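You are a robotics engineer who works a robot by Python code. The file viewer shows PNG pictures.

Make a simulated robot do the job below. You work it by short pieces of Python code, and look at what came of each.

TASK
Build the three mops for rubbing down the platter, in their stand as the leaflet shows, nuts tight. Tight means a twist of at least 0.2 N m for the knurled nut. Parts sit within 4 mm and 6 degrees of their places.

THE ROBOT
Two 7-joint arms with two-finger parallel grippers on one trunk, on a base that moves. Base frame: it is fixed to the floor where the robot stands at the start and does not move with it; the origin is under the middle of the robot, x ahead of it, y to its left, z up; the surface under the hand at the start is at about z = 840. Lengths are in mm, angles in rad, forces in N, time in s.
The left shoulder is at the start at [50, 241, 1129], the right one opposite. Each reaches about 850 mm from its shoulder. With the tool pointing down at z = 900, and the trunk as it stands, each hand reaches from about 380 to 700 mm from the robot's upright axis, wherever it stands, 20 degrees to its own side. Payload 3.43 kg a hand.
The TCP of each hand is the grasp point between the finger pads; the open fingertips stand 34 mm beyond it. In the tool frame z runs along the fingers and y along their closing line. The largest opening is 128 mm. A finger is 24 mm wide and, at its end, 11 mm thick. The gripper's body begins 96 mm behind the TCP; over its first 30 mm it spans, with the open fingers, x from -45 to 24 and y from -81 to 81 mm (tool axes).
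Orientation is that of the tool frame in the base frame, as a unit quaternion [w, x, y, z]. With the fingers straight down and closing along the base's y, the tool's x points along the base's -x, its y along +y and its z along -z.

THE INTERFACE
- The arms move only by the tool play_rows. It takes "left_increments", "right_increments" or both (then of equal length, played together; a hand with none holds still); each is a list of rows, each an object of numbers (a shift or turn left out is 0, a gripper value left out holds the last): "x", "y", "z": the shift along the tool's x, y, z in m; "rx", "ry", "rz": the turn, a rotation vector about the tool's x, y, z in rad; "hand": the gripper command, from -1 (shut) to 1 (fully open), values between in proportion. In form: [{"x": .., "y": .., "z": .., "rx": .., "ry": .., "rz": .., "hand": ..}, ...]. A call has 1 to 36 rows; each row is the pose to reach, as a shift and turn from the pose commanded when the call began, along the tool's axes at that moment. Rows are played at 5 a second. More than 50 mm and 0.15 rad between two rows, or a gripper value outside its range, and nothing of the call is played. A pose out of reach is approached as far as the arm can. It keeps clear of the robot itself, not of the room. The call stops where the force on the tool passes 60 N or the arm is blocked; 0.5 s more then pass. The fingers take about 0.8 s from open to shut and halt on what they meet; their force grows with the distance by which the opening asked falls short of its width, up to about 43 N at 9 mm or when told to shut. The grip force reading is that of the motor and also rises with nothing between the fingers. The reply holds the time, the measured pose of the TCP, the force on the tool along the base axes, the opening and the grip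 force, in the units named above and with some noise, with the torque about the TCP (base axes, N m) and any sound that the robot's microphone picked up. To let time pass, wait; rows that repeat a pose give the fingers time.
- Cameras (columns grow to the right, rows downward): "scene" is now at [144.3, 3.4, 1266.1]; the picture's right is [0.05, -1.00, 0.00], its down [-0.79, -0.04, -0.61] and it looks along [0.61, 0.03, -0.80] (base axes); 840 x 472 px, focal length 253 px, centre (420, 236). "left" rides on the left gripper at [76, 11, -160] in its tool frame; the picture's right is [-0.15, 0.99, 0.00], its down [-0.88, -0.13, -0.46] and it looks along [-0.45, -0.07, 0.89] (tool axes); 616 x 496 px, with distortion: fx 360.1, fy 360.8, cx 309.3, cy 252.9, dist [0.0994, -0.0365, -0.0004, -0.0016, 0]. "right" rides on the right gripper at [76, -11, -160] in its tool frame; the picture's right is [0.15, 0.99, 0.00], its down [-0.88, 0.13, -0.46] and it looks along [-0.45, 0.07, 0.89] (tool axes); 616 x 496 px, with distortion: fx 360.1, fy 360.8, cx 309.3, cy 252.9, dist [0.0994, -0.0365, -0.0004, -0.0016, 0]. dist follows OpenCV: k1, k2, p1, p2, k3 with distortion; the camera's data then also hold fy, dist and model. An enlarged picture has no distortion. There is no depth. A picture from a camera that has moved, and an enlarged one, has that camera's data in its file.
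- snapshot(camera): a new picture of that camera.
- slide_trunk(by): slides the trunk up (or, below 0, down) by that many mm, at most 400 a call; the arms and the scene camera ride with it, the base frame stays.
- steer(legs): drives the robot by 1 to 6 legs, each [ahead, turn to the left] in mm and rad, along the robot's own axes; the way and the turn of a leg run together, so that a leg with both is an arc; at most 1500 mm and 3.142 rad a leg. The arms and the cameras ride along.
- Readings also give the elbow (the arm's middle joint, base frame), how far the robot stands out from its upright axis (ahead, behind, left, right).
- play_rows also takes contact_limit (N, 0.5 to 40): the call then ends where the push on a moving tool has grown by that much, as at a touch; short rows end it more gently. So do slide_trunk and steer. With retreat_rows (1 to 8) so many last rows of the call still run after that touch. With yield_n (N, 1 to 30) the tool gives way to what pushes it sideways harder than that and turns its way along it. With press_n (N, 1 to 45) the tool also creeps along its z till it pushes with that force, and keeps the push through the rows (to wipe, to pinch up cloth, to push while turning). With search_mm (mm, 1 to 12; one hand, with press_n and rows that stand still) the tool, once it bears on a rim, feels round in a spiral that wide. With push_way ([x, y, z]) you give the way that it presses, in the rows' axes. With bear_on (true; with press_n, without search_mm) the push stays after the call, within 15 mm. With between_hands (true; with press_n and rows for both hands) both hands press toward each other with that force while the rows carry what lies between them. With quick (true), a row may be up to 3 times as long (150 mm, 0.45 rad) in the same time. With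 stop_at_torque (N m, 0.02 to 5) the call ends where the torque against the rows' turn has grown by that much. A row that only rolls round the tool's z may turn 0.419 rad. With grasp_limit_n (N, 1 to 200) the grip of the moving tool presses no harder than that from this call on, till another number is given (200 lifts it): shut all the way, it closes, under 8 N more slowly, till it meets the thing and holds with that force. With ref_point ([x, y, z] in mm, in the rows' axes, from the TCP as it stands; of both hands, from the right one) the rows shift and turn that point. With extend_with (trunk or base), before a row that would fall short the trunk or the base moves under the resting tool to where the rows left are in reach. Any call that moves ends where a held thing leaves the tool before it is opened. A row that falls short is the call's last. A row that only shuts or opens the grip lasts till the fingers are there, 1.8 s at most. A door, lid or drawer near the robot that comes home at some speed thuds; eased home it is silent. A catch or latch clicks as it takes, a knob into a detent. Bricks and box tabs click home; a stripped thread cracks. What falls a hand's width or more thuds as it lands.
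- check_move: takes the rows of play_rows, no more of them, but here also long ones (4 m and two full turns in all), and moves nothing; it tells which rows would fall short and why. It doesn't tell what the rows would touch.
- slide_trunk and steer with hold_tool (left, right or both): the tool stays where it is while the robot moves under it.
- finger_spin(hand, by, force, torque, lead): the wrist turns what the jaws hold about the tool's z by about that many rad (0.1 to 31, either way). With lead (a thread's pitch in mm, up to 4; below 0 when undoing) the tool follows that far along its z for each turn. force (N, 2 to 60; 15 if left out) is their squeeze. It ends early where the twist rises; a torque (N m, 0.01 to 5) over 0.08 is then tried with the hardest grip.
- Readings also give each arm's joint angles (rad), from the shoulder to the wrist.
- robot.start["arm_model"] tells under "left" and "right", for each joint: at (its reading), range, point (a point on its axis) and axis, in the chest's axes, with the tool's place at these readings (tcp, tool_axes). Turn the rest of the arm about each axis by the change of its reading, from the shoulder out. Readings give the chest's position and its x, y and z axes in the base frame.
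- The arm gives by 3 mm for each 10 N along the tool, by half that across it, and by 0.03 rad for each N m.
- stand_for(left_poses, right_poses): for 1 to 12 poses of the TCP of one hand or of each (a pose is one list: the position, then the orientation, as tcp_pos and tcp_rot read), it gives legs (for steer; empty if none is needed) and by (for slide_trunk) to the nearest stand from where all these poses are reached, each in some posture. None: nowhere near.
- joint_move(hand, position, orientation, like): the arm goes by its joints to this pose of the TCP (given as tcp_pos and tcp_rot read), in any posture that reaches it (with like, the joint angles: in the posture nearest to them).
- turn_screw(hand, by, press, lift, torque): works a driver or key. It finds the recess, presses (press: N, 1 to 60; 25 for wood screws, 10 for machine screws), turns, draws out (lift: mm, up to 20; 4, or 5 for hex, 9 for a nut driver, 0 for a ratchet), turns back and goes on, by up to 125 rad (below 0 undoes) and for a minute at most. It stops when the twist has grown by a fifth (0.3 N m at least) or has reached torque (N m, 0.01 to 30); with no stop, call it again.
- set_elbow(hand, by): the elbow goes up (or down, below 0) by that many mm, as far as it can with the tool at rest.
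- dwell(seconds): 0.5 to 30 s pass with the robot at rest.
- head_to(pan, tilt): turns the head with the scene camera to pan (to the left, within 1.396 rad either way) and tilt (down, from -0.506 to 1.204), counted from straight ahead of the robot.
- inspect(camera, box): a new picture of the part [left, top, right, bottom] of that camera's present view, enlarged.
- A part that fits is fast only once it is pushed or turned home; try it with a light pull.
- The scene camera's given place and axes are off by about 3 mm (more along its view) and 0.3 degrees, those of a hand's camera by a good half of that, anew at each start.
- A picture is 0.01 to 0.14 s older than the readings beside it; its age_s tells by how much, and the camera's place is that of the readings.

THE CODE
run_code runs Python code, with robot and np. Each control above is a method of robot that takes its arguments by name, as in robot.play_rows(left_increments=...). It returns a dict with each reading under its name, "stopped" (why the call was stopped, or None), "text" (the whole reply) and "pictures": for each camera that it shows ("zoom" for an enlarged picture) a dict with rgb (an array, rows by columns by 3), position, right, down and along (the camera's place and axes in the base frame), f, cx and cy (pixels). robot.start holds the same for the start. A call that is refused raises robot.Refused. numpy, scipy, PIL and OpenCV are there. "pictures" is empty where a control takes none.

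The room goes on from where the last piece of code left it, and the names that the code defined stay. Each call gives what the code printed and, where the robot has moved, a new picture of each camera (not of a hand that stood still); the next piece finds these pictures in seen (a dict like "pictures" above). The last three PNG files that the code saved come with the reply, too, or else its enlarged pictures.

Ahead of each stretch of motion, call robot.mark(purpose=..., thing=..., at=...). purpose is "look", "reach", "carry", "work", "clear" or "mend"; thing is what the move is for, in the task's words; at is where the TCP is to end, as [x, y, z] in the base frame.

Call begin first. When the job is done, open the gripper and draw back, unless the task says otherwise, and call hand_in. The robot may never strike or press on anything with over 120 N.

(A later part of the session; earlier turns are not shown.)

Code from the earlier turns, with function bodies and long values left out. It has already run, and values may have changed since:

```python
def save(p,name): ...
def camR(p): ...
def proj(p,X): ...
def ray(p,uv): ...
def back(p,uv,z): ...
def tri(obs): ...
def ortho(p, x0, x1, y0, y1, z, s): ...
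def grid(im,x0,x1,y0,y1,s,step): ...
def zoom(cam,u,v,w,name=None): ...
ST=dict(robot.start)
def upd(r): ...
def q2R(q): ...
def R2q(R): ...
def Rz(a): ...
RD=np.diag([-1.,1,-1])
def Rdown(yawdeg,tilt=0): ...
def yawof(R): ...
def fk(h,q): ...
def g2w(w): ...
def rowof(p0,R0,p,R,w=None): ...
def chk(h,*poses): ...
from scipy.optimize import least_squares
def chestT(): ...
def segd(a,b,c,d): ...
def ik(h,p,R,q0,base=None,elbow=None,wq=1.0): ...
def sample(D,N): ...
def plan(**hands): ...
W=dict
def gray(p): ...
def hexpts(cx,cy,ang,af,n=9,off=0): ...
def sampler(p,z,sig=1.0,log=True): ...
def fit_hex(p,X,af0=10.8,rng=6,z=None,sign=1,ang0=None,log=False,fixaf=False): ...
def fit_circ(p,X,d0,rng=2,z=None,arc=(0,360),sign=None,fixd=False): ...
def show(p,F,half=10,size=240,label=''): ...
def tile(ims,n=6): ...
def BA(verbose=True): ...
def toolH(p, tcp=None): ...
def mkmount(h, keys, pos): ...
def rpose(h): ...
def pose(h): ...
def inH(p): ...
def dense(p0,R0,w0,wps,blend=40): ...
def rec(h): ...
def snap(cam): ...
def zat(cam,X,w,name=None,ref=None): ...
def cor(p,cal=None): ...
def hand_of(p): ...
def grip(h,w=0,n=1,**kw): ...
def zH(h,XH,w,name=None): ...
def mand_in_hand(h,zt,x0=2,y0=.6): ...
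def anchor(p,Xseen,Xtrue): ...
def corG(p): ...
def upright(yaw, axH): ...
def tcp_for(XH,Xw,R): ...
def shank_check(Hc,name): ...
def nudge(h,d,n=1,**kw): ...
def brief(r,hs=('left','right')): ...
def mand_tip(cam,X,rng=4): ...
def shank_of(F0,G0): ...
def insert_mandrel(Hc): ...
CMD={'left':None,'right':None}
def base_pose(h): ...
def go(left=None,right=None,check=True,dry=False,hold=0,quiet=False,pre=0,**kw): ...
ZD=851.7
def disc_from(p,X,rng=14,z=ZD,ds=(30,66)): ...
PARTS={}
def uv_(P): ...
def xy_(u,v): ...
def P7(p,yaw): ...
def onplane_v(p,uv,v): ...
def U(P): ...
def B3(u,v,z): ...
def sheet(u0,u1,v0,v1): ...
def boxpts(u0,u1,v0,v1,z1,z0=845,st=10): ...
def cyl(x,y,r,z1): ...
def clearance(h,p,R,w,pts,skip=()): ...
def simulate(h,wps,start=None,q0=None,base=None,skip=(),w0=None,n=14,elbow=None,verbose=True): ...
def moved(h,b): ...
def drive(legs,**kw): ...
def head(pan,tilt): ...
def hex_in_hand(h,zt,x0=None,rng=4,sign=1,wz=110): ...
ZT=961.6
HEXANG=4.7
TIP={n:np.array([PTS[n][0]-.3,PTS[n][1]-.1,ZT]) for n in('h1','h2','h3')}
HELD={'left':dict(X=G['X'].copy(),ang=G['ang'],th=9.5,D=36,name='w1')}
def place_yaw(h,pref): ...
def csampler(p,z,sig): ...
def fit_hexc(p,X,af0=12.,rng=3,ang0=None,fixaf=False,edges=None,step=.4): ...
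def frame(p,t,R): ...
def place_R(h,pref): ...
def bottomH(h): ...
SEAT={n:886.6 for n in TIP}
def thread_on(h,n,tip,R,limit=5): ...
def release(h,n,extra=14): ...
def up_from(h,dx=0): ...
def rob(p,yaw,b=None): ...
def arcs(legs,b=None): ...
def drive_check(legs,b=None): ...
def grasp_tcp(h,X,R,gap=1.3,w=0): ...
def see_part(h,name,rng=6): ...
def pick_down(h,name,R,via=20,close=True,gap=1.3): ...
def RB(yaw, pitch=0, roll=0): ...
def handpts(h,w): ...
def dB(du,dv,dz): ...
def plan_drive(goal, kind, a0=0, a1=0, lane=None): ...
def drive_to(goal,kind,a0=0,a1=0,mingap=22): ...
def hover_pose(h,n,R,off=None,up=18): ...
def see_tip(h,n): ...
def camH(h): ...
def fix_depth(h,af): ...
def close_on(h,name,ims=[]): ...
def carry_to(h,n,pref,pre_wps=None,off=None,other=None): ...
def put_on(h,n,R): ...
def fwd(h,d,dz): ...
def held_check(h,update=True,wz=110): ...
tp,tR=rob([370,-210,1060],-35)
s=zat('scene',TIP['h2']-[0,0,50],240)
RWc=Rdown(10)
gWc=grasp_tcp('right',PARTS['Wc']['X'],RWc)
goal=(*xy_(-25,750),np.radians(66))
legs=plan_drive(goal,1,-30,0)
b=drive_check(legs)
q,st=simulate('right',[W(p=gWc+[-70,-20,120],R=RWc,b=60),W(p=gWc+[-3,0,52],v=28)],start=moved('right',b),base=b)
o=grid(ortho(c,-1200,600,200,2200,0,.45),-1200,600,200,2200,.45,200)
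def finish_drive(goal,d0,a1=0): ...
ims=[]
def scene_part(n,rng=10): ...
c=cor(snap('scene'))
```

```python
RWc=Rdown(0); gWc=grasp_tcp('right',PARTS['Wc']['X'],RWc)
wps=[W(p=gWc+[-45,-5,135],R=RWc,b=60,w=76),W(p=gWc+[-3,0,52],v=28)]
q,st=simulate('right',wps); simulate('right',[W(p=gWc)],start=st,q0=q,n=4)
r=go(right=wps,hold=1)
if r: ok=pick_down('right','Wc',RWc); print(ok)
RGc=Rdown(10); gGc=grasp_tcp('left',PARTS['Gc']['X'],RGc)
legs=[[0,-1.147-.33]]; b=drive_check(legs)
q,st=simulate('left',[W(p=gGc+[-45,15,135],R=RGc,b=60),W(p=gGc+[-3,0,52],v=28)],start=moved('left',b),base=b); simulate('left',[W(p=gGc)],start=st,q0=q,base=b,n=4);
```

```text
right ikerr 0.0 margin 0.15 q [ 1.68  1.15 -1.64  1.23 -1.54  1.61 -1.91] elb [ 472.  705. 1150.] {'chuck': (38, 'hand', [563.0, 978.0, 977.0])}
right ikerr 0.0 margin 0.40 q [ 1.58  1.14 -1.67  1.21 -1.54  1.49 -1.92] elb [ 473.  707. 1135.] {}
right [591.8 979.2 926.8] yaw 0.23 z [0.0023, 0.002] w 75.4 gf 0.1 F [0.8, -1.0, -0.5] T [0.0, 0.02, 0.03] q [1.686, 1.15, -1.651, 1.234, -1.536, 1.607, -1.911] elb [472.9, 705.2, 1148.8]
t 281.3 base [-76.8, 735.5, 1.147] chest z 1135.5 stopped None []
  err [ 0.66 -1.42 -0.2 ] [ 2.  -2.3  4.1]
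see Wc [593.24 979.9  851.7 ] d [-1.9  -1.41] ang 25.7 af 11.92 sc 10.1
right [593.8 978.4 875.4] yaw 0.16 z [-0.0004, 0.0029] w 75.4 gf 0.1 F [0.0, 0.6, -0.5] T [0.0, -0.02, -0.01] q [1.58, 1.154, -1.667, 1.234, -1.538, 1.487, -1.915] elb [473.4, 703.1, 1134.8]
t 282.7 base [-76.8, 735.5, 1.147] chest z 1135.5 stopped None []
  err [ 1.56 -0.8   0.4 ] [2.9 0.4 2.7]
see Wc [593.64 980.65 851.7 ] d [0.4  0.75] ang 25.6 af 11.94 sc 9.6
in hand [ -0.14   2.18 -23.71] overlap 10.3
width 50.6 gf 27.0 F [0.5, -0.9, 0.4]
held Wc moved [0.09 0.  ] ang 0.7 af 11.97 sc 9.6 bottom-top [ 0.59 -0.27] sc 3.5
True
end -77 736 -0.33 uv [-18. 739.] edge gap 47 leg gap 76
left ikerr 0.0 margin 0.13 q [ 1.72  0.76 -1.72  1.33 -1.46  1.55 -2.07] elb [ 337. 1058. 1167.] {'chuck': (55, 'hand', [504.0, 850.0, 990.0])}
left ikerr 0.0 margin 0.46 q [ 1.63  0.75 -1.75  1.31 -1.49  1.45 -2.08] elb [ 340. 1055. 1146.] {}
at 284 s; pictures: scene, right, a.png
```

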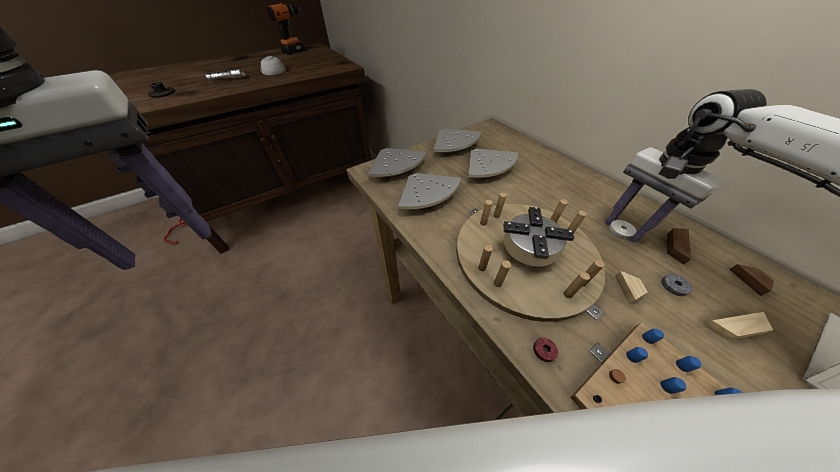

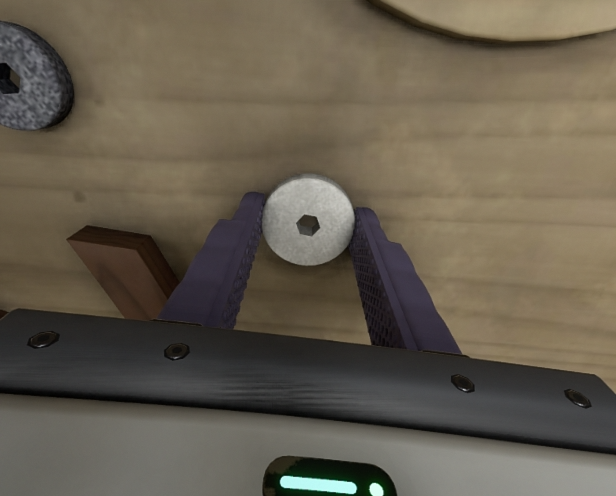

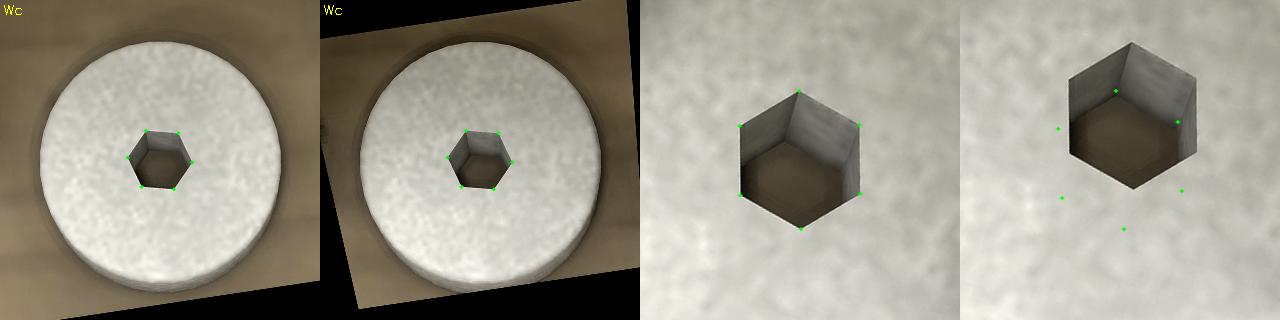

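```python
t,R=pose('right'); tp,tR=rob([360,-210,1060],-45)
robot.mark(purpose='carry',thing='second white disc to the stand',at=tp.round().tolist())
wps=[W(p=t+[0,0,60],v=22,b=30),W(p=t+[-55,0,160],b=60),W(p=tp,R=tR)]; simulate('right',wps)
r=go(right=wps)
robot.mark(purpose='reach',thing='third grey disc',at=gGc.round().tolist())
r=drive(legs)
wps=[W(p=gGc+[-45,15,135],R=RGc,b=60,w=68),W(p=gGc+[-3,0,52],v=28)]
q,st=simulate('left',wps); simulate('left',[W(p=gGc)],start=st,q0=q,n=4)
if not r['stopped']:
    r=go(left=wps,hold=1)
    if r: ok=pick_down('left','Gc',RGc); print(ok)
```

```text
right ikerr 0.0 margin 0.12 q [ 1.96  0.92 -1.46  2.06 -1.16  1.82 -1.15] elb [ 454.  760. 1215.] {'chuck': (52, 'hand', [572.0, 979.0, 974.0])}
right [ 263.6  978.2 1058.2] yaw 20.51 z [0.0039, 0.0002] w 50.6 gf 26.7 F [-0.6, -0.3, -0.6] T [-0.02, 0.0, -0.02] q [1.948, 0.915, -1.45, 2.054, -1.164, 1.827, -1.145] elb [456.0, 760.3, 1212.5]
t 287.3 base [-76.8, 735.5, 1.147] chest z 1133.1 stopped None []
  err [ 0.94  0.9  -1.8 ] [ 0.2 -3.9 -3.6]
left [ 369.7  880.8 1070. ] yaw 10.18 z [-0.0028, -0.0015] w 67.9 gf 0.1 F [-0.4, -0.3, 0.4] T [0.01, -0.01, 0.04] q [2.063, 1.101, -1.567, 1.986, -1.176, 1.876, -1.665] elb [277.1, 1150.6, 1210.0]
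right [ 185.6  412.7 1057.9] yaw -65.59 z [-0.0008, -0.0026] w 50.6 gf 27.1 F [-0.3, 0.1, -0.2] T [-0.03, -0.02, 0.0] q [1.946, 0.916, -1.449, 2.056, -1.164, 1.826, -1.143] elb [-18.3, 210.3, 1209.9]
t 291.3 base [-75.3, 737.4, -0.351] chest z 1133.1 stopped None []
stands out [424.0, 280.0, 571.0, 537.0]
left ikerr 0.0 margin 0.13 q [ 1.72  0.79 -1.72  1.35 -1.46  1.56 -2.07] elb [ 339. 1060. 1165.] {'chuck': (55, 'hand', [505.0, 849.0, 989.0])}
left ikerr 0.0 margin 0.45 q [ 1.63  0.78 -1.75  1.33 -1.5   1.45 -2.07] elb [ 342. 1057. 1145.] {}
left [540.2 838.4 927.7] yaw 10.13 z [-0.002, -0.0001] w 67.9 gf 0.0 F [-0.3, -0.1, 0.7] T [-0.03, 0.0, -0.01] q [1.716, 0.794, -1.702, 1.354, -1.464, 1.566, -2.059] elb [337.7, 1061.9, 1163.7]
t 293.5 base [-75.3, 737.4, -0.351] chest z 1132.8 stopped None []
  err [-0.72  1.49  0.7 ] [-0.1  2.   2.3]
see Gc [544.16 839.08 851.7 ] d [-1.53  0.5 ] ang -16.9 af 11.94 sc 6.3
left [542.7 836.7 875.9] yaw 10.16 z [-0.0016, -0.0012] w 67.9 gf 0.1 F [0.2, 0.5, -0.3] T [0.02, -0.02, -0.01] q [1.62, 0.784, -1.723, 1.337, -1.508, 1.466, -2.065] elb [344.1, 1058.6, 1142.4]
t 295.0 base [-75.3, 737.4, -0.351] chest z 1132.8 stopped None []
  err [ 0.31 -0.71  0.9 ] [-1.2  1.6  2.8]
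see Gc [543.75 838.77 851.7 ] d [-0.42 -0.31] ang -17.0 af 12.02 sc 6.7
in hand [  1.44   1.87 -24.2 ] overlap 9.8
width 42.7 gf 25.1 F [0.5, -0.5, 0.5]
held Gc moved [-0.02 -0.13] ang -0.3 af 12.03 sc 6.6 bottom-top [-0.04 -0.03] sc 3.9
True
at 298 s; pictures: scene, right, left, a.png
```

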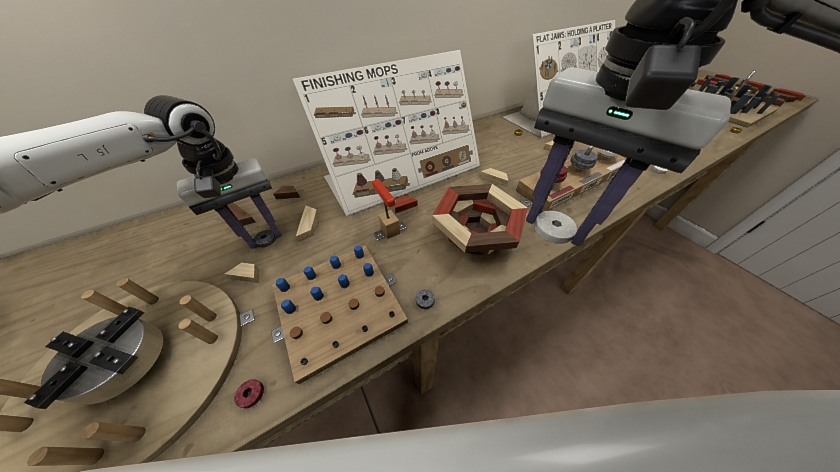

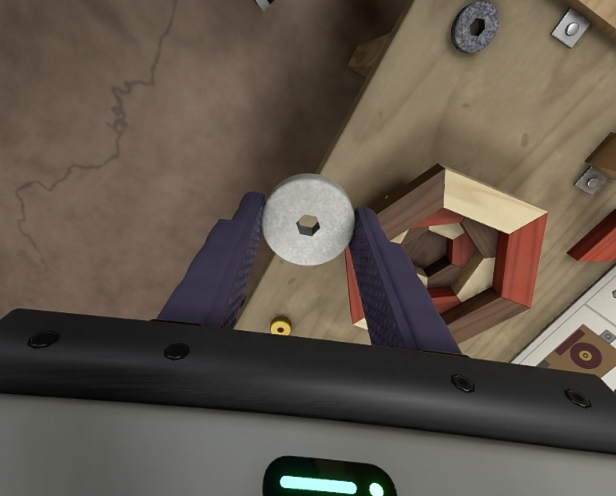

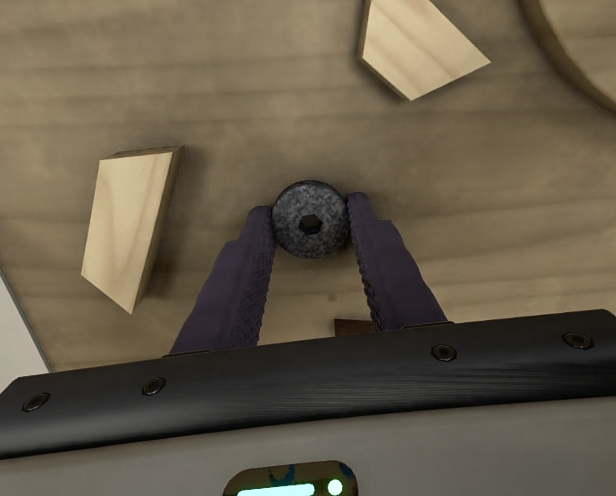

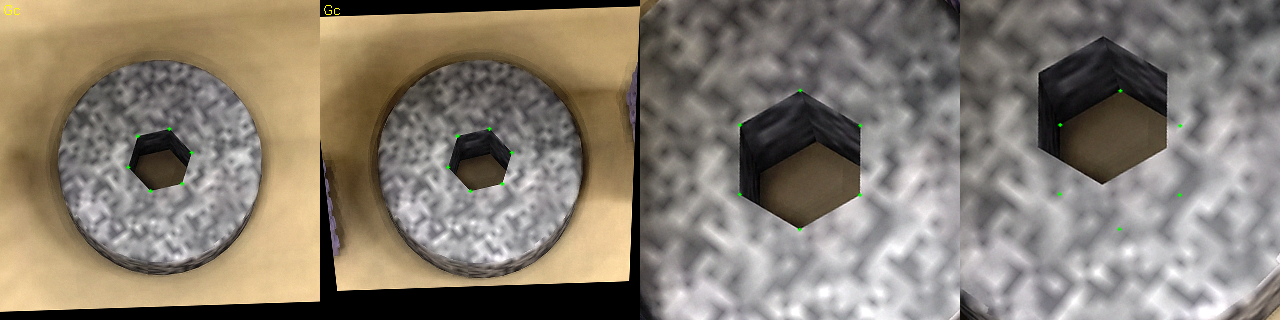

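```python
t,R=pose('left'); tp,tR=rob([370,290,1070],35)
robot.mark(purpose='carry',thing='second white disc and third grey disc to the stand',at=[410,-78,946])
wps=[W(p=t+[0,0,70],v=22,b=30),W(p=t+[-50,10,165],b=60),W(p=tp,R=tR)]; simulate('left',wps)
r=go(left=wps)
HOME3=(-25,-20,-.28)
r=drive_to(HOME3,1,-25,0)
head(.3,.85)
held_check('right'); held_check('left')
R=place_R('right',-45); hp=hover_pose('right','h3',R); print(yawof(R),yawof(place_R('left',15)))
q,st=simulate('right',[W(p=hp,R=R)]); print(chk('right',(hp,R),(tcp_for(bottomH('right'),TIP['h3'],R),R),(tcp_for(bottomH('right'),TIP['h3']-[0,0,53],R),R)))
save(snap('scene'),'a.png')
```

```text
left ikerr 0.0 margin 0.12 q [ 2.05  1.1  -1.55  1.98 -1.18  1.89 -1.59] elb [ 277. 1149. 1205.] {}
left [ 371.   882.9 1070.5] yaw 14.60 z [0.0054, 0.0004] w 42.7 gf 24.9 F [0.0, -0.2, -0.3] T [-0.02, 0.0, 0.0] q [2.028, 1.108, -1.534, 1.995, -1.194, 1.885, -1.585] elb [277.4, 1148.3, 1206.7]
t 300.4 base [-75.3, 737.4, -0.351] chest z 1137.2 stopped None []
  err [-0.85  0.4   0.5 ] [ 0.5 -5.4 -5.1]
[[-25.0, -1.137], [778.9, 0.0], [0.0, 1.208]]
end -25 -20 -0.28 uv [-27. -18.] edge gap 54 leg gap 94
[[781.2, 0.045], [0.0, 1.185]]
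end -25 -20 -0.28 uv [-27. -18.] edge gap 56 leg gap 125
left [ 399.4  157.3 1069.9] yaw 18.81 z [0.0041, 0.0011] w 42.7 gf 25.2 F [-0.1, 0.5, 0.3] T [-0.01, -0.01, 0.02] q [2.025, 1.11, -1.534, 1.995, -1.196, 1.885, -1.587] elb [285.7, 415.8, 1204.1]
right [ 250.6 -322.7 1057.5] yaw -61.26 z [0.0011, -0.002] w 50.6 gf 26.0 F [-0.3, -0.4, -0.9] T [0.02, -0.05, -0.03] q [1.939, 0.918, -1.45, 2.065, -1.169, 1.82, -1.14] elb [63.7, -545.3, 1214.4]
t 311.0 base [-38.6, -19.8, -0.279] chest z 1137.0 stopped None []
stands out [427.0, 280.0, 572.0, 537.0]
held Wc moved [-0.02  0.01] ang -0.1 af 11.97 sc 9.5 bottom-top [0.06 0.04] sc 7.1
held Gc moved [-0.02 -0.01] ang 0.8 af 12.07 sc 6.4 bottom-top [ 0.   -0.04] sc 11.4
-21.31518858529312 31.24214404094237
right ikerr 0.0 margin 0.19 q [ 1.8  -0.05 -1.52  1.11 -1.38  1.7  -1.87] elb [ 244. -313. 1209.] {'h3': (27, 'hand', [443.0, -92.0, 1016.0])}
every row is in reach
at 312 s; pictures: scene, right, left, a.png
```

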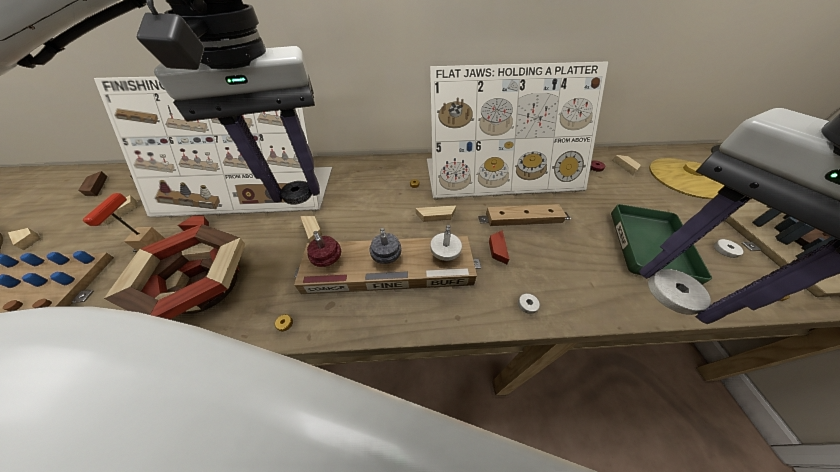

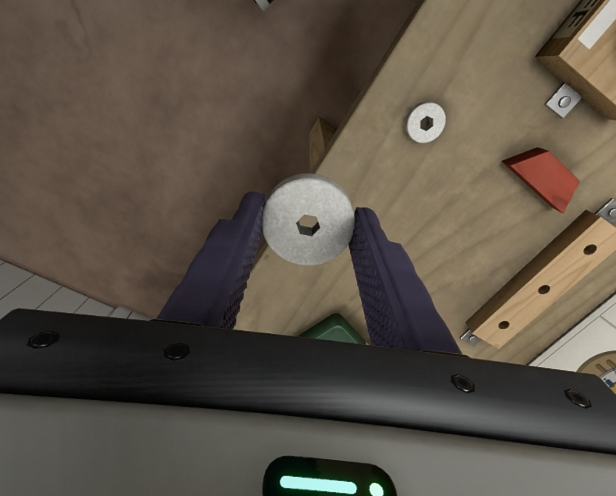

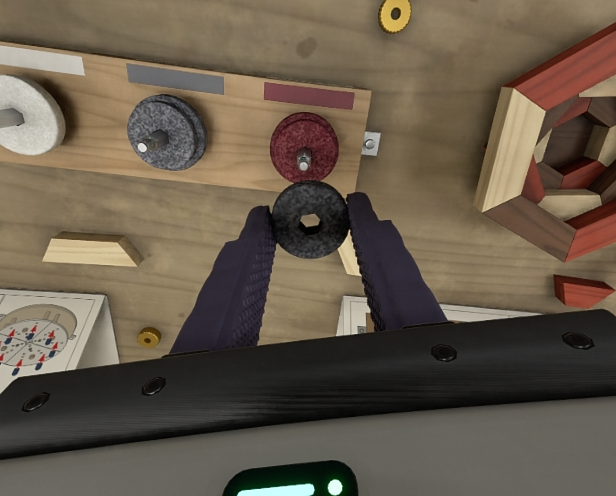

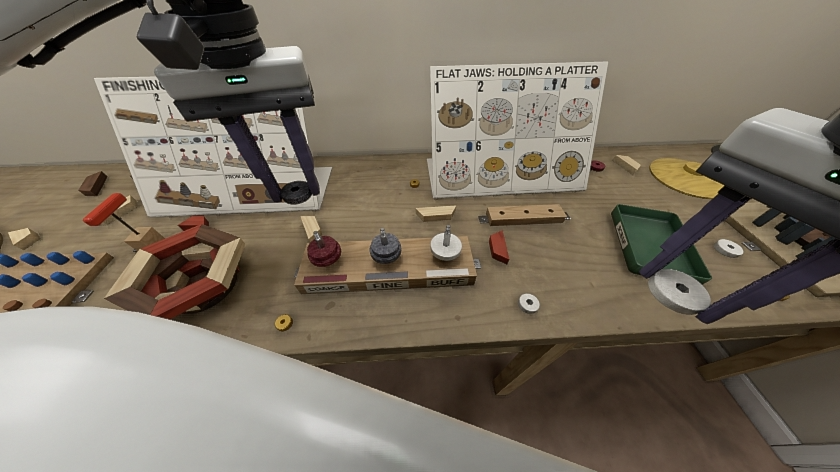

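```python
ok,R=carry_to('right','h3',-30,pre_wps=[W(p=hp+[-20,-60,15],R=R,b=50)])
if ok: ok=put_on('right','h3',R); print(ok)
```

```text
right ikerr 0.0 margin 0.19 q [ 1.8  -0.05 -1.52  1.11 -1.38  1.7  -1.87] elb [ 244. -313. 1208.] {'h3': (27, 'hand', [443.0, -92.0, 1016.0])}
right ikerr 0.0 margin 0.31 q [ 1.7   0.   -1.59  1.34 -1.44  1.58 -1.71] elb [ 246. -332. 1175.] {}
right [ 444.   -91.4 1015.6] yaw -21.44 z [0.004, 0.0029] w 50.6 gf 27.0 F [0.0, 0.6, 0.9] T [0.0, -0.03, -0.03] q [1.791, -0.054, -1.506, 1.11, -1.396, 1.709, -1.864] elb [242.1, -314.9, 1204.5]
t 314.7 base [-38.6, -19.8, -0.279] chest z 1136.9 stopped None []
  err [ 0.66  0.31 -0.2 ] [ 0.1 -3.3 -2.3]
held Wc moved [-0.01  0.01] ang 0.0 af 11.98 sc 7.4 bottom-top [0.06 0.03] sc 6.8
tip h3 [408.71 -77.47 961.6 ] d [-1.3   0.36] sc 11.2
right [407.  -80.6 978.7] yaw -21.34 z [-0.0028, 0.0025] w 50.6 gf 26.4 F [0.0, 0.4, -0.5] T [0.0, 0.03, -0.02] q [1.737, 0.002, -1.531, 1.332, -1.415, 1.649, -1.707] elb [244.3, -333.0, 1190.6]
t 317.9 base [-38.6, -19.8, -0.279] chest z 1136.8 stopped stopped in row 7 (right hand): the force on the tool changed by as much as was asked; the commanded pose now lies on the row's line, as far along as the tool got ["stopped in row 7 (right hand): the force on the tool changed by as much as was asked; the commanded pose now lies on the row's line, as far along as the tool got"]
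before [-1.99 -2.19  4.99] bottom z 942.5 above seat 33.4 xy off [-1.63 -2.34]
False
at 318 s; pictures: scene, right, a.png, b.png
```

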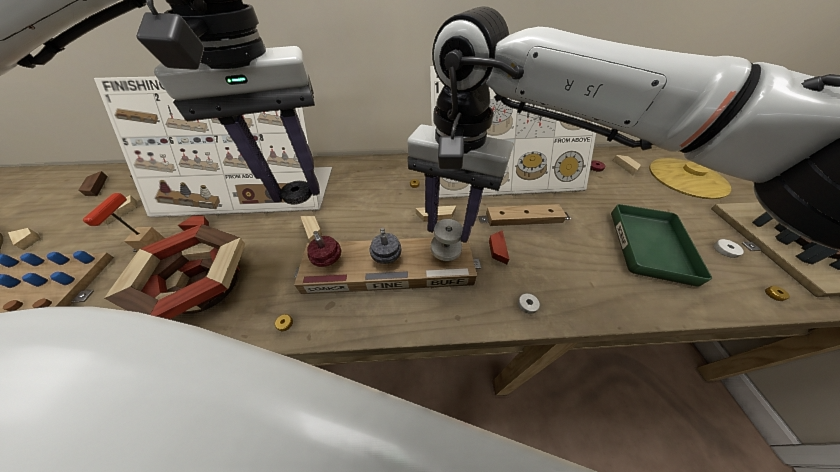

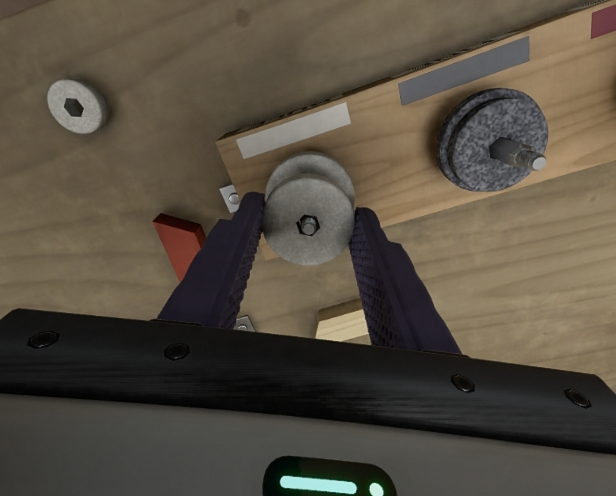

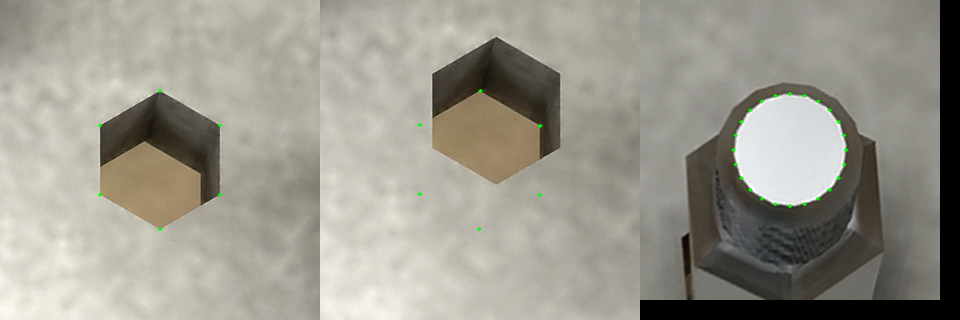

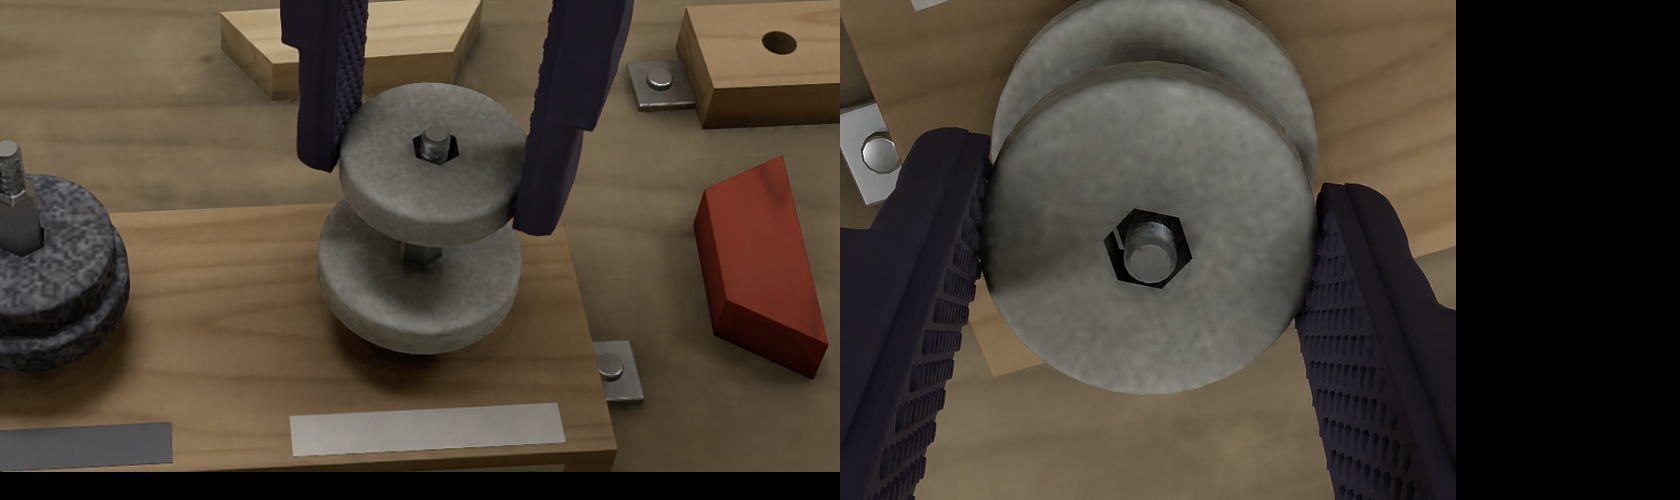

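```python
def tip_vs_hole(h,n):
    P=HELD[h]; F,Bm,ims=held_check(h,update=False); t,R=pose(h); Rh=R@RD
    top=t+Rh@(P['X']+P['R']@F['X']); G,im=mand_tip(h,np.array([top[0],top[1],ZT]),3)
    S,im2=mand_tip('scene',TIP[n],3)
    print('hole top',top,'tip',G['X'],'sc %.1f'%G['sc'],'tip-hole',(G['X']-top)[:2],'scene tip lean',(S['X']-TIP[n])[:2],'sc %.1f'%S['sc'])
    save(tile(ims[:1]+[im,im2]),'a.png'); return (G['X']-top)[:2]
d=tip_vs_hole('right','h3')
c=cor(zat('scene',TIP['h3'],120)); t,R=pose('right'); top=t+(R@RD)@HELD['right']['X']; F=fit_hexc(c,top,rng=4); print('scene hole',F)
```

```text
held Wc moved [0. 0.] ang 0.0 af 11.96 sc 9.0 bottom-top [-1.71 -0.5 ] sc 3.4
hole top [407.12 -79.8  954.99] tip [406.87 -79.43 961.6 ] sc 4.6 tip-hole [-0.25  0.38] scene tip lean [-1.08 -0.92] sc 2.7
scene hole {'X': array([410.04, -79.13, 954.99]), 'ang': 5.5202872479431875, 'af': 12.062564453461395, 'sc': 4.432893613038727}
at 318 s; pictures: a.png
```

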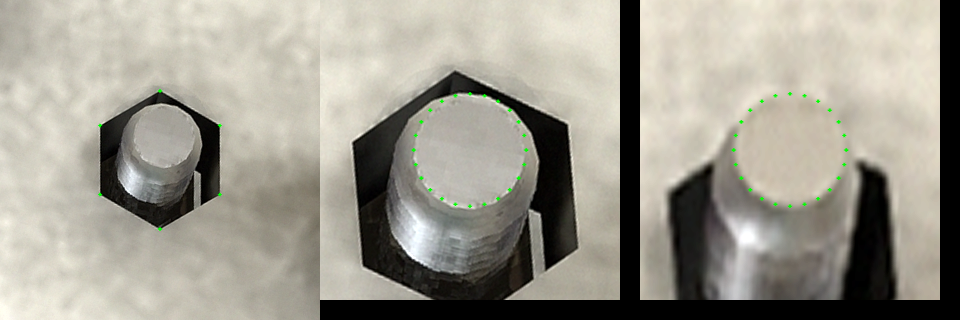

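```python
def slide_down(h,n,d=(0,0),limit=6):
    CMD[h]=None; t,R=pose(h); b=t+(R@RD)@bottomH(h)
    r=go(**{h:[W(p=t+[d[0],d[1],0],v=2,b=0),W(p=t+[d[0],d[1],SEAT[n]-3-b[2]],v=5)]},contact_limit=limit)
    t,R=pose(h); b=t+(R@RD)@bottomH(h); print('bottom z %.1f above seat %.1f'%(b[2],b[2]-SEAT[n]))
    s=zat('scene',TIP[n]-[0,0,45],130); a=zH(h,HELD[h]['X'],170); save(tile([s['rgb'],a['rgb']]),'b.png'); return b[2]-SEAT[n]
gap=slide_down('right','h3',(.1,1.3))
```

```text
right [407.6 -77.9 947.6] yaw -21.38 z [-0.0019, 0.0013] w 50.6 gf 26.5 F [0.9, 0.5, -0.2] T [-0.03, -0.05, -0.03] q [1.686, 0.002, -1.567, 1.349, -1.457, 1.599, -1.698] elb [245.3, -332.2, 1172.7]
t 320.5 base [-38.6, -19.7, -0.277] chest z 1136.8 stopped stopped in row 9 (right hand): the force on the tool changed by as much as was asked; the commanded pose now lies on the row's line, as far along as the tool got ["stopped in row 9 (right hand): the force on the tool changed by as much as was asked; the commanded pose now lies on the row's line, as far along as the tool got"]
bottom z 911.4 above seat 2.3
at 320 s; pictures: scene, right, b.png
```

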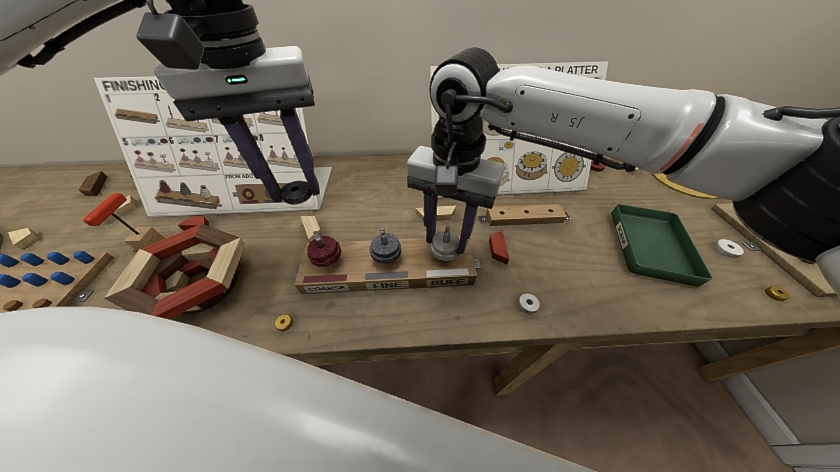

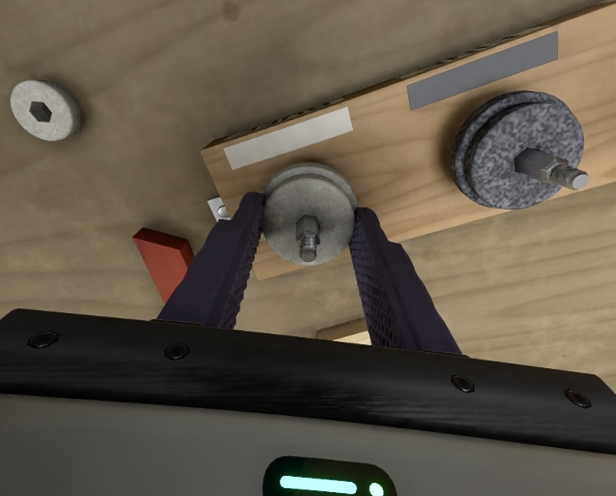

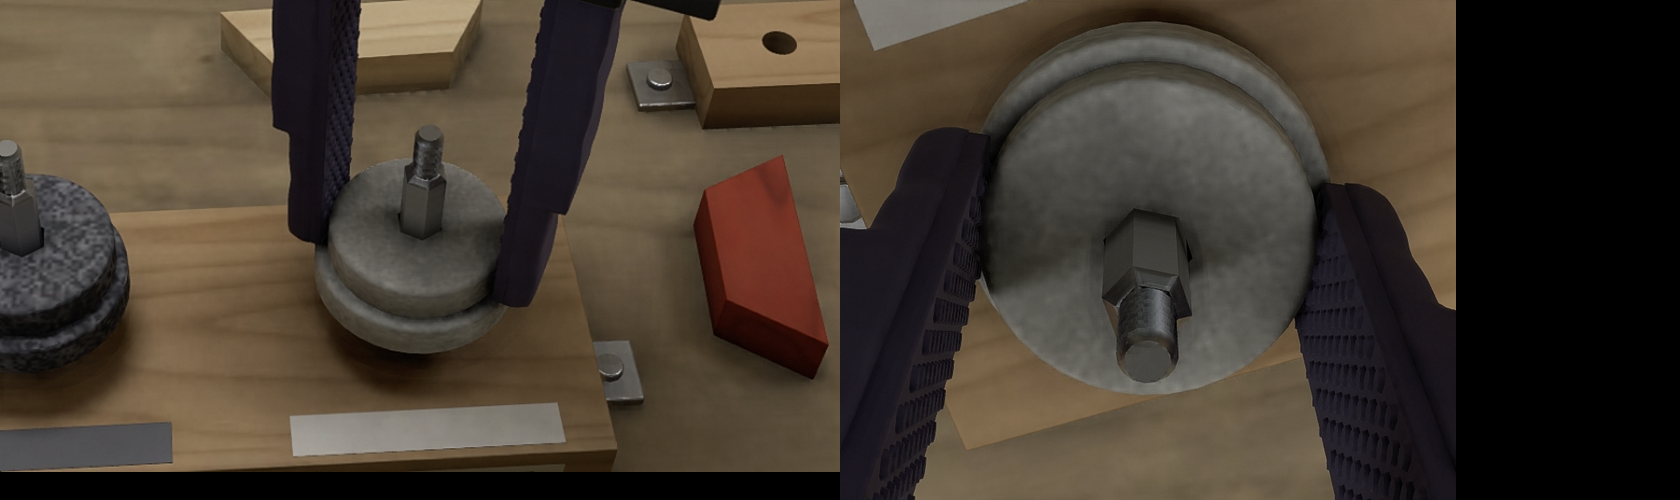

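```python
def thread_on(h,n,tip,R,limit=6):
    Bh=bottomH(h); CMD[h]=None
    top=np.array([tip[0],tip[1],ZT])
    r=go(**{h:[W(p=tcp_for(Bh,top+[0,0,12],R),R=R,v=18,b=8),W(p=tcp_for(Bh,top+[0,0,5],R),v=5)]},quiet=True)
    CMD[h]=None; t,Rc=pose(h); d0=t+(Rc@RD)@Bh-top; c=np.array([-.5*d0[0],-.5*d0[1],0])
    r=go(**{h:[W(p=t+c+[0,0,-4],v=5,b=2),W(p=t+c+[0,0,SEAT[n]-3-(top[2]+d0[2])],v=5)]},contact_limit=limit)
    t,Rc=pose(h); b=t+(Rc@RD)@Bh; print('before',d0,'bottom z %.1f'%b[2],'above seat %.1f'%(b[2]-SEAT[n]),'xy off',(b-top)[:2]); return b[2]-SEAT[n]
robot.mark(purpose='clear',thing='second white disc',at=[250,-320,1060])
release('right','h3',extra=16)
tp,tR=rob([350,-220,1060],-45)
r=go(right=[up_from('right',0),W(p=tp,R=tR,w=68)])
R=place_R('left',15)
ok,R=carry_to('left','h2',15,pre_wps=[W(p=[425,100,1035],R=R,b=40)])
if ok: ok=put_on('left','h2',R); print(ok)
```

```text
right [ 237.1 -327.2 1062. ] yaw -60.60 z [0.001, 0.0046] w 67.8 gf 0.1 F [0.3, -0.7, 0.0] T [0.04, 0.03, -0.04] q [1.883, 0.951, -1.367, 2.1, -1.164, 1.861, -1.134] elb [56.7, -548.3, 1204.2]
t 324.1 base [-38.6, -19.7, -0.277] chest z 1139.9 stopped None []
  err [-0.79 -0.17  2.  ] [ 4.6 -1.   4.7]
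left ikerr 0.0 margin 0.13 q [ 1.9   0.8  -1.62  1.87 -1.29  1.68 -1.24] elb [ 346.  339. 1213.] {'h1': (56, 'hand', [416.0, 118.0, 1046.0]), 'h2': (24, 'hand', [428.0, 52.0, 1016.0])}
left ikerr 0.0 margin 0.33 q [ 1.81  0.78 -1.68  1.99 -1.39  1.56 -1.12] elb [ 354.  333. 1193.] {}
left [ 429.6   51.2 1016. ] yaw 31.23 z [0.0029, -0.0071] w 42.7 gf 25.4 F [0.4, -0.1, 0.4] T [0.01, -0.01, 0.02] q [1.883, 0.801, -1.593, 1.861, -1.306, 1.695, -1.243] elb [346.4, 340.9, 1205.4]
t 325.8 base [-38.6, -19.7, -0.277] chest z 1139.9 stopped None []
  err [ 1.84 -0.61 -0.3 ] [-5.4 -3.9 -0.2]
held Gc moved [0. 0.] ang -0.2 af 12.06 sc 5.9 bottom-top [ 0.   -0.03] sc 10.7
tip h2 [398.91  38.25 961.6 ] d [-1.98  1.33] sc 9.8
left [397.6  36.1 979. ] yaw 31.32 z [-0.0028, -0.0001] w 42.7 gf 25.6 F [0.2, -0.4, 1.7] T [-0.03, -0.05, 0.02] q [1.843, 0.785, -1.632, 1.984, -1.337, 1.614, -1.119] elb [349.9, 332.9, 1196.5]
t 329.1 base [-38.6, -19.7, -0.279] chest z 1137.3 stopped stopped in row 7 (left hand): the force on the tool changed by as much as was asked; the commanded pose now lies on the row's line, as far along as the tool got ["stopped in row 7 (left hand): the force on the tool changed by as much as was asked; the commanded pose now lies on the row's line, as far along as the tool got"]
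before [-1.5   1.29  4.5 ] bottom z 942.3 above seat 20.7 xy off [-0.88 -0.38]
False
at 329 s; pictures: scene, right, left, a.png, b.png
```

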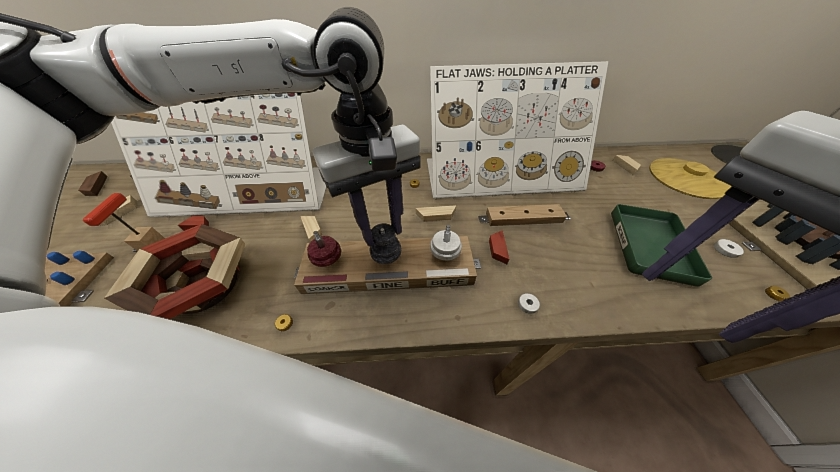

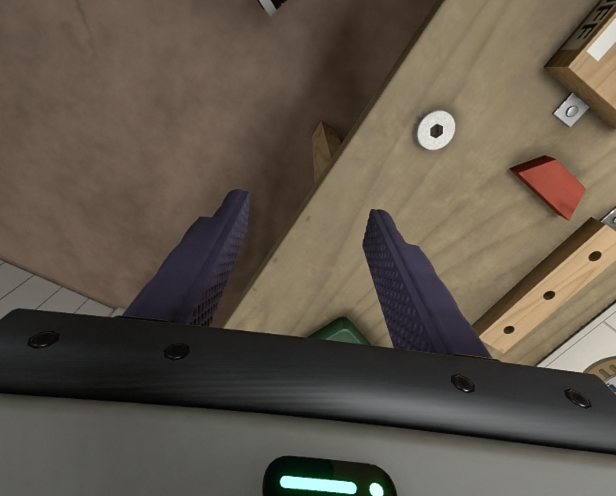

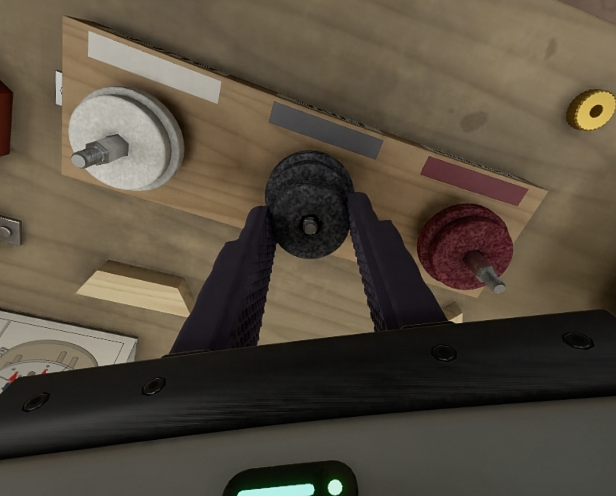

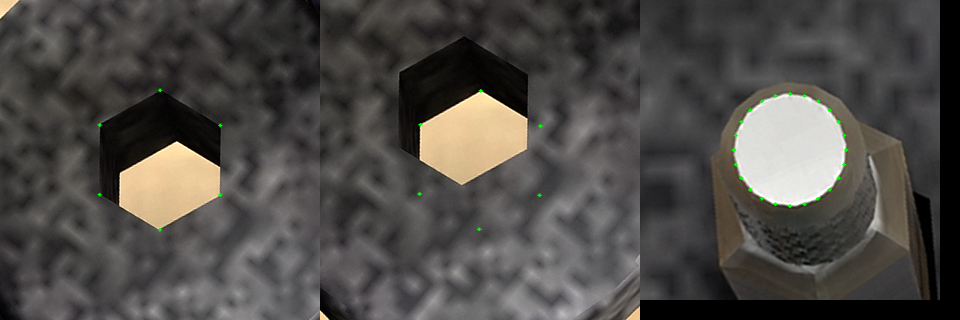

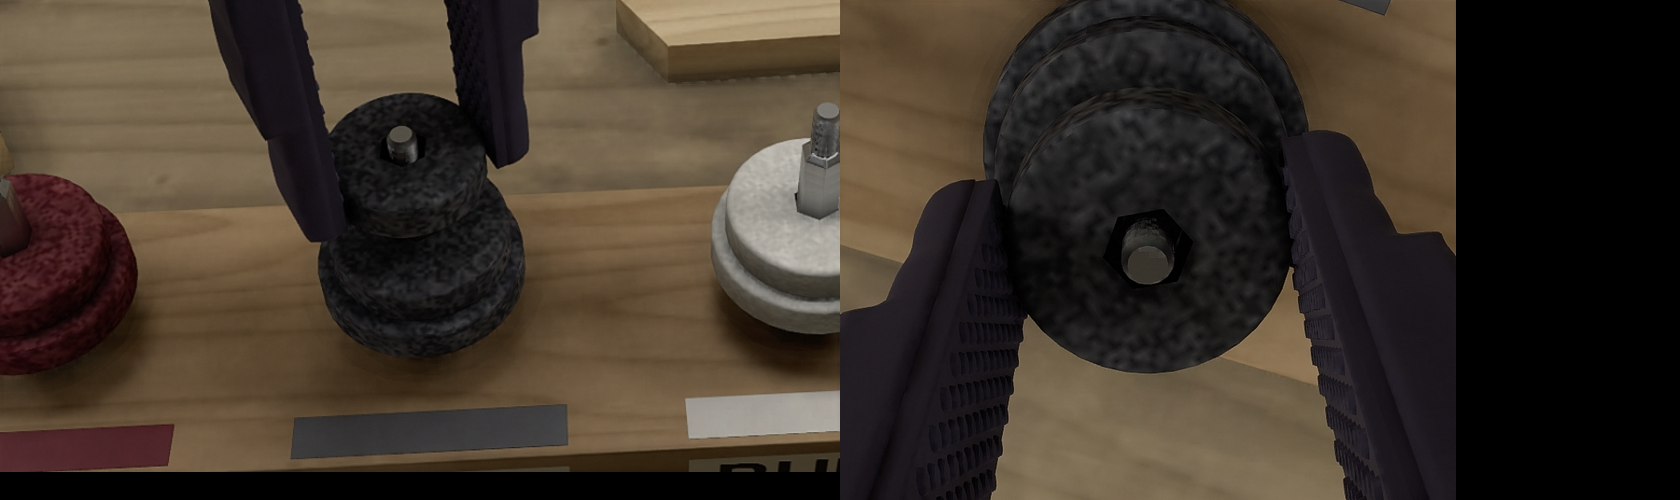

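```python
def diagnose(h,n):
    P=HELD[h]; t,R=pose(h); Rh=R@RD; top=t+Rh@P['X']
    ch=cor(zat(h,top,90)); G=fit_circ(ch,np.array([top[0],top[1],ZT]),6,fixd=True,rng=2.5); Fh=fit_hexc(ch,top,rng=1.5,ang0=HEXANG)
    cs=cor(zat('scene',TIP[n],100)); S=fit_circ(cs,TIP[n],6,fixd=True,rng=2.5); Fs=fit_hexc(cs,np.array([*TIP[n][:2],top[2]]),rng=3,ang0=HEXANG)
    # both cameras tied together at the tip, then the hole's centre is triangulated
    ca=anchor(ch,G['X'],S['X']); Hc,e=tri([(ca,proj(ch,Fh['X'])),(cs,proj(cs,Fs['X']))])
    print('tip lean',(S['X']-TIP[n])[:2],'sc %.1f'%S['sc'],'hand: tip-hole',(G['X']-Fh['X'])[:2],'sc %.1f %.1f'%(G['sc'],Fh['sc']),'ang %.1f'%Fh['ang'],'scene: tip-hole',(S['X']-Fs['X'])[:2],'sc %.1f'%Fs['sc'],'hole 3D - axis',Hc-TIP[n])
    save(tile([show(ch,G,10,320),show(ch,Fh,10,320),show(cs,S,10,320),show(cs,Fs,10,320)]),'a.png'); return (TIP[n]-Hc)[:2]
d=diagnose('left','h2')
for n in('h1','h3'): G,im=mand_tip('scene',TIP[n],3); print(n,G['X']-TIP[n],G['sc'])
```

```text
tip lean [-1.28  0.12] sc 5.0 hand: tip-hole [-0.21 -0.18] sc 5.5 6.3 ang 3.8 scene: tip-hole [-3.28 -2.34] sc 2.8 hole 3D - axis [-3.4   0.19 -0.85]
h1 [ 0.62 -0.21  0.  ] 4.690916641283649
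h3 [ 0.68 -0.01  0.  ] 4.219790007958448
at 329 s; pictures: a.png
```

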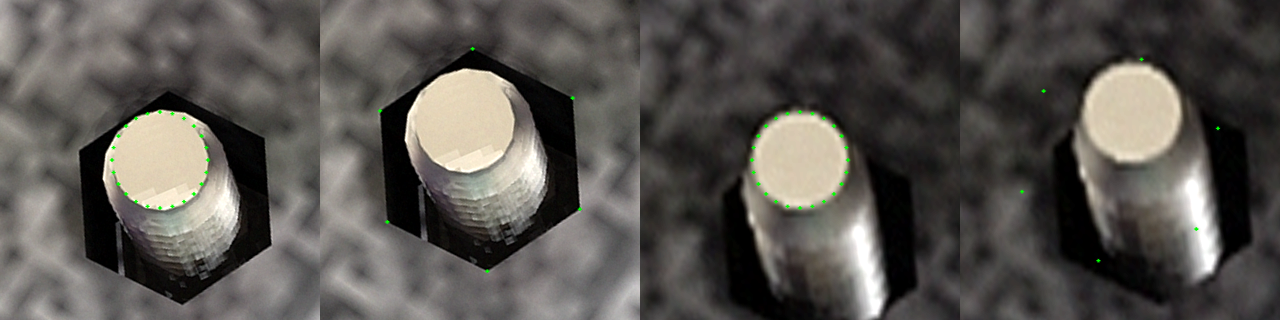

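```python
gap=slide_down('left','h2',(1.9,-.1))
```

```text
left [400.3  36.5 958.6] yaw 31.21 z [-0.0041, -0.0012] w 42.7 gf 25.1 F [-0.9, 0.1, 1.2] T [0.01, 0.04, 0.0] q [1.803, 0.789, -1.651, 1.99, -1.382, 1.583, -1.121] elb [352.0, 332.9, 1184.5]
t 331.2 base [-38.6, -19.8, -0.279] chest z 1137.3 stopped stopped in row 6 (left hand): the force on the tool changed by as much as was asked; the commanded pose now lies on the row's line, as far along as the tool got ["stopped in row 6 (left hand): the force on the tool changed by as much as was asked; the commanded pose now lies on the row's line, as far along as the tool got"]
bottom z 921.9 above seat 0.3
at 331 s; pictures: scene, left, b.png
```

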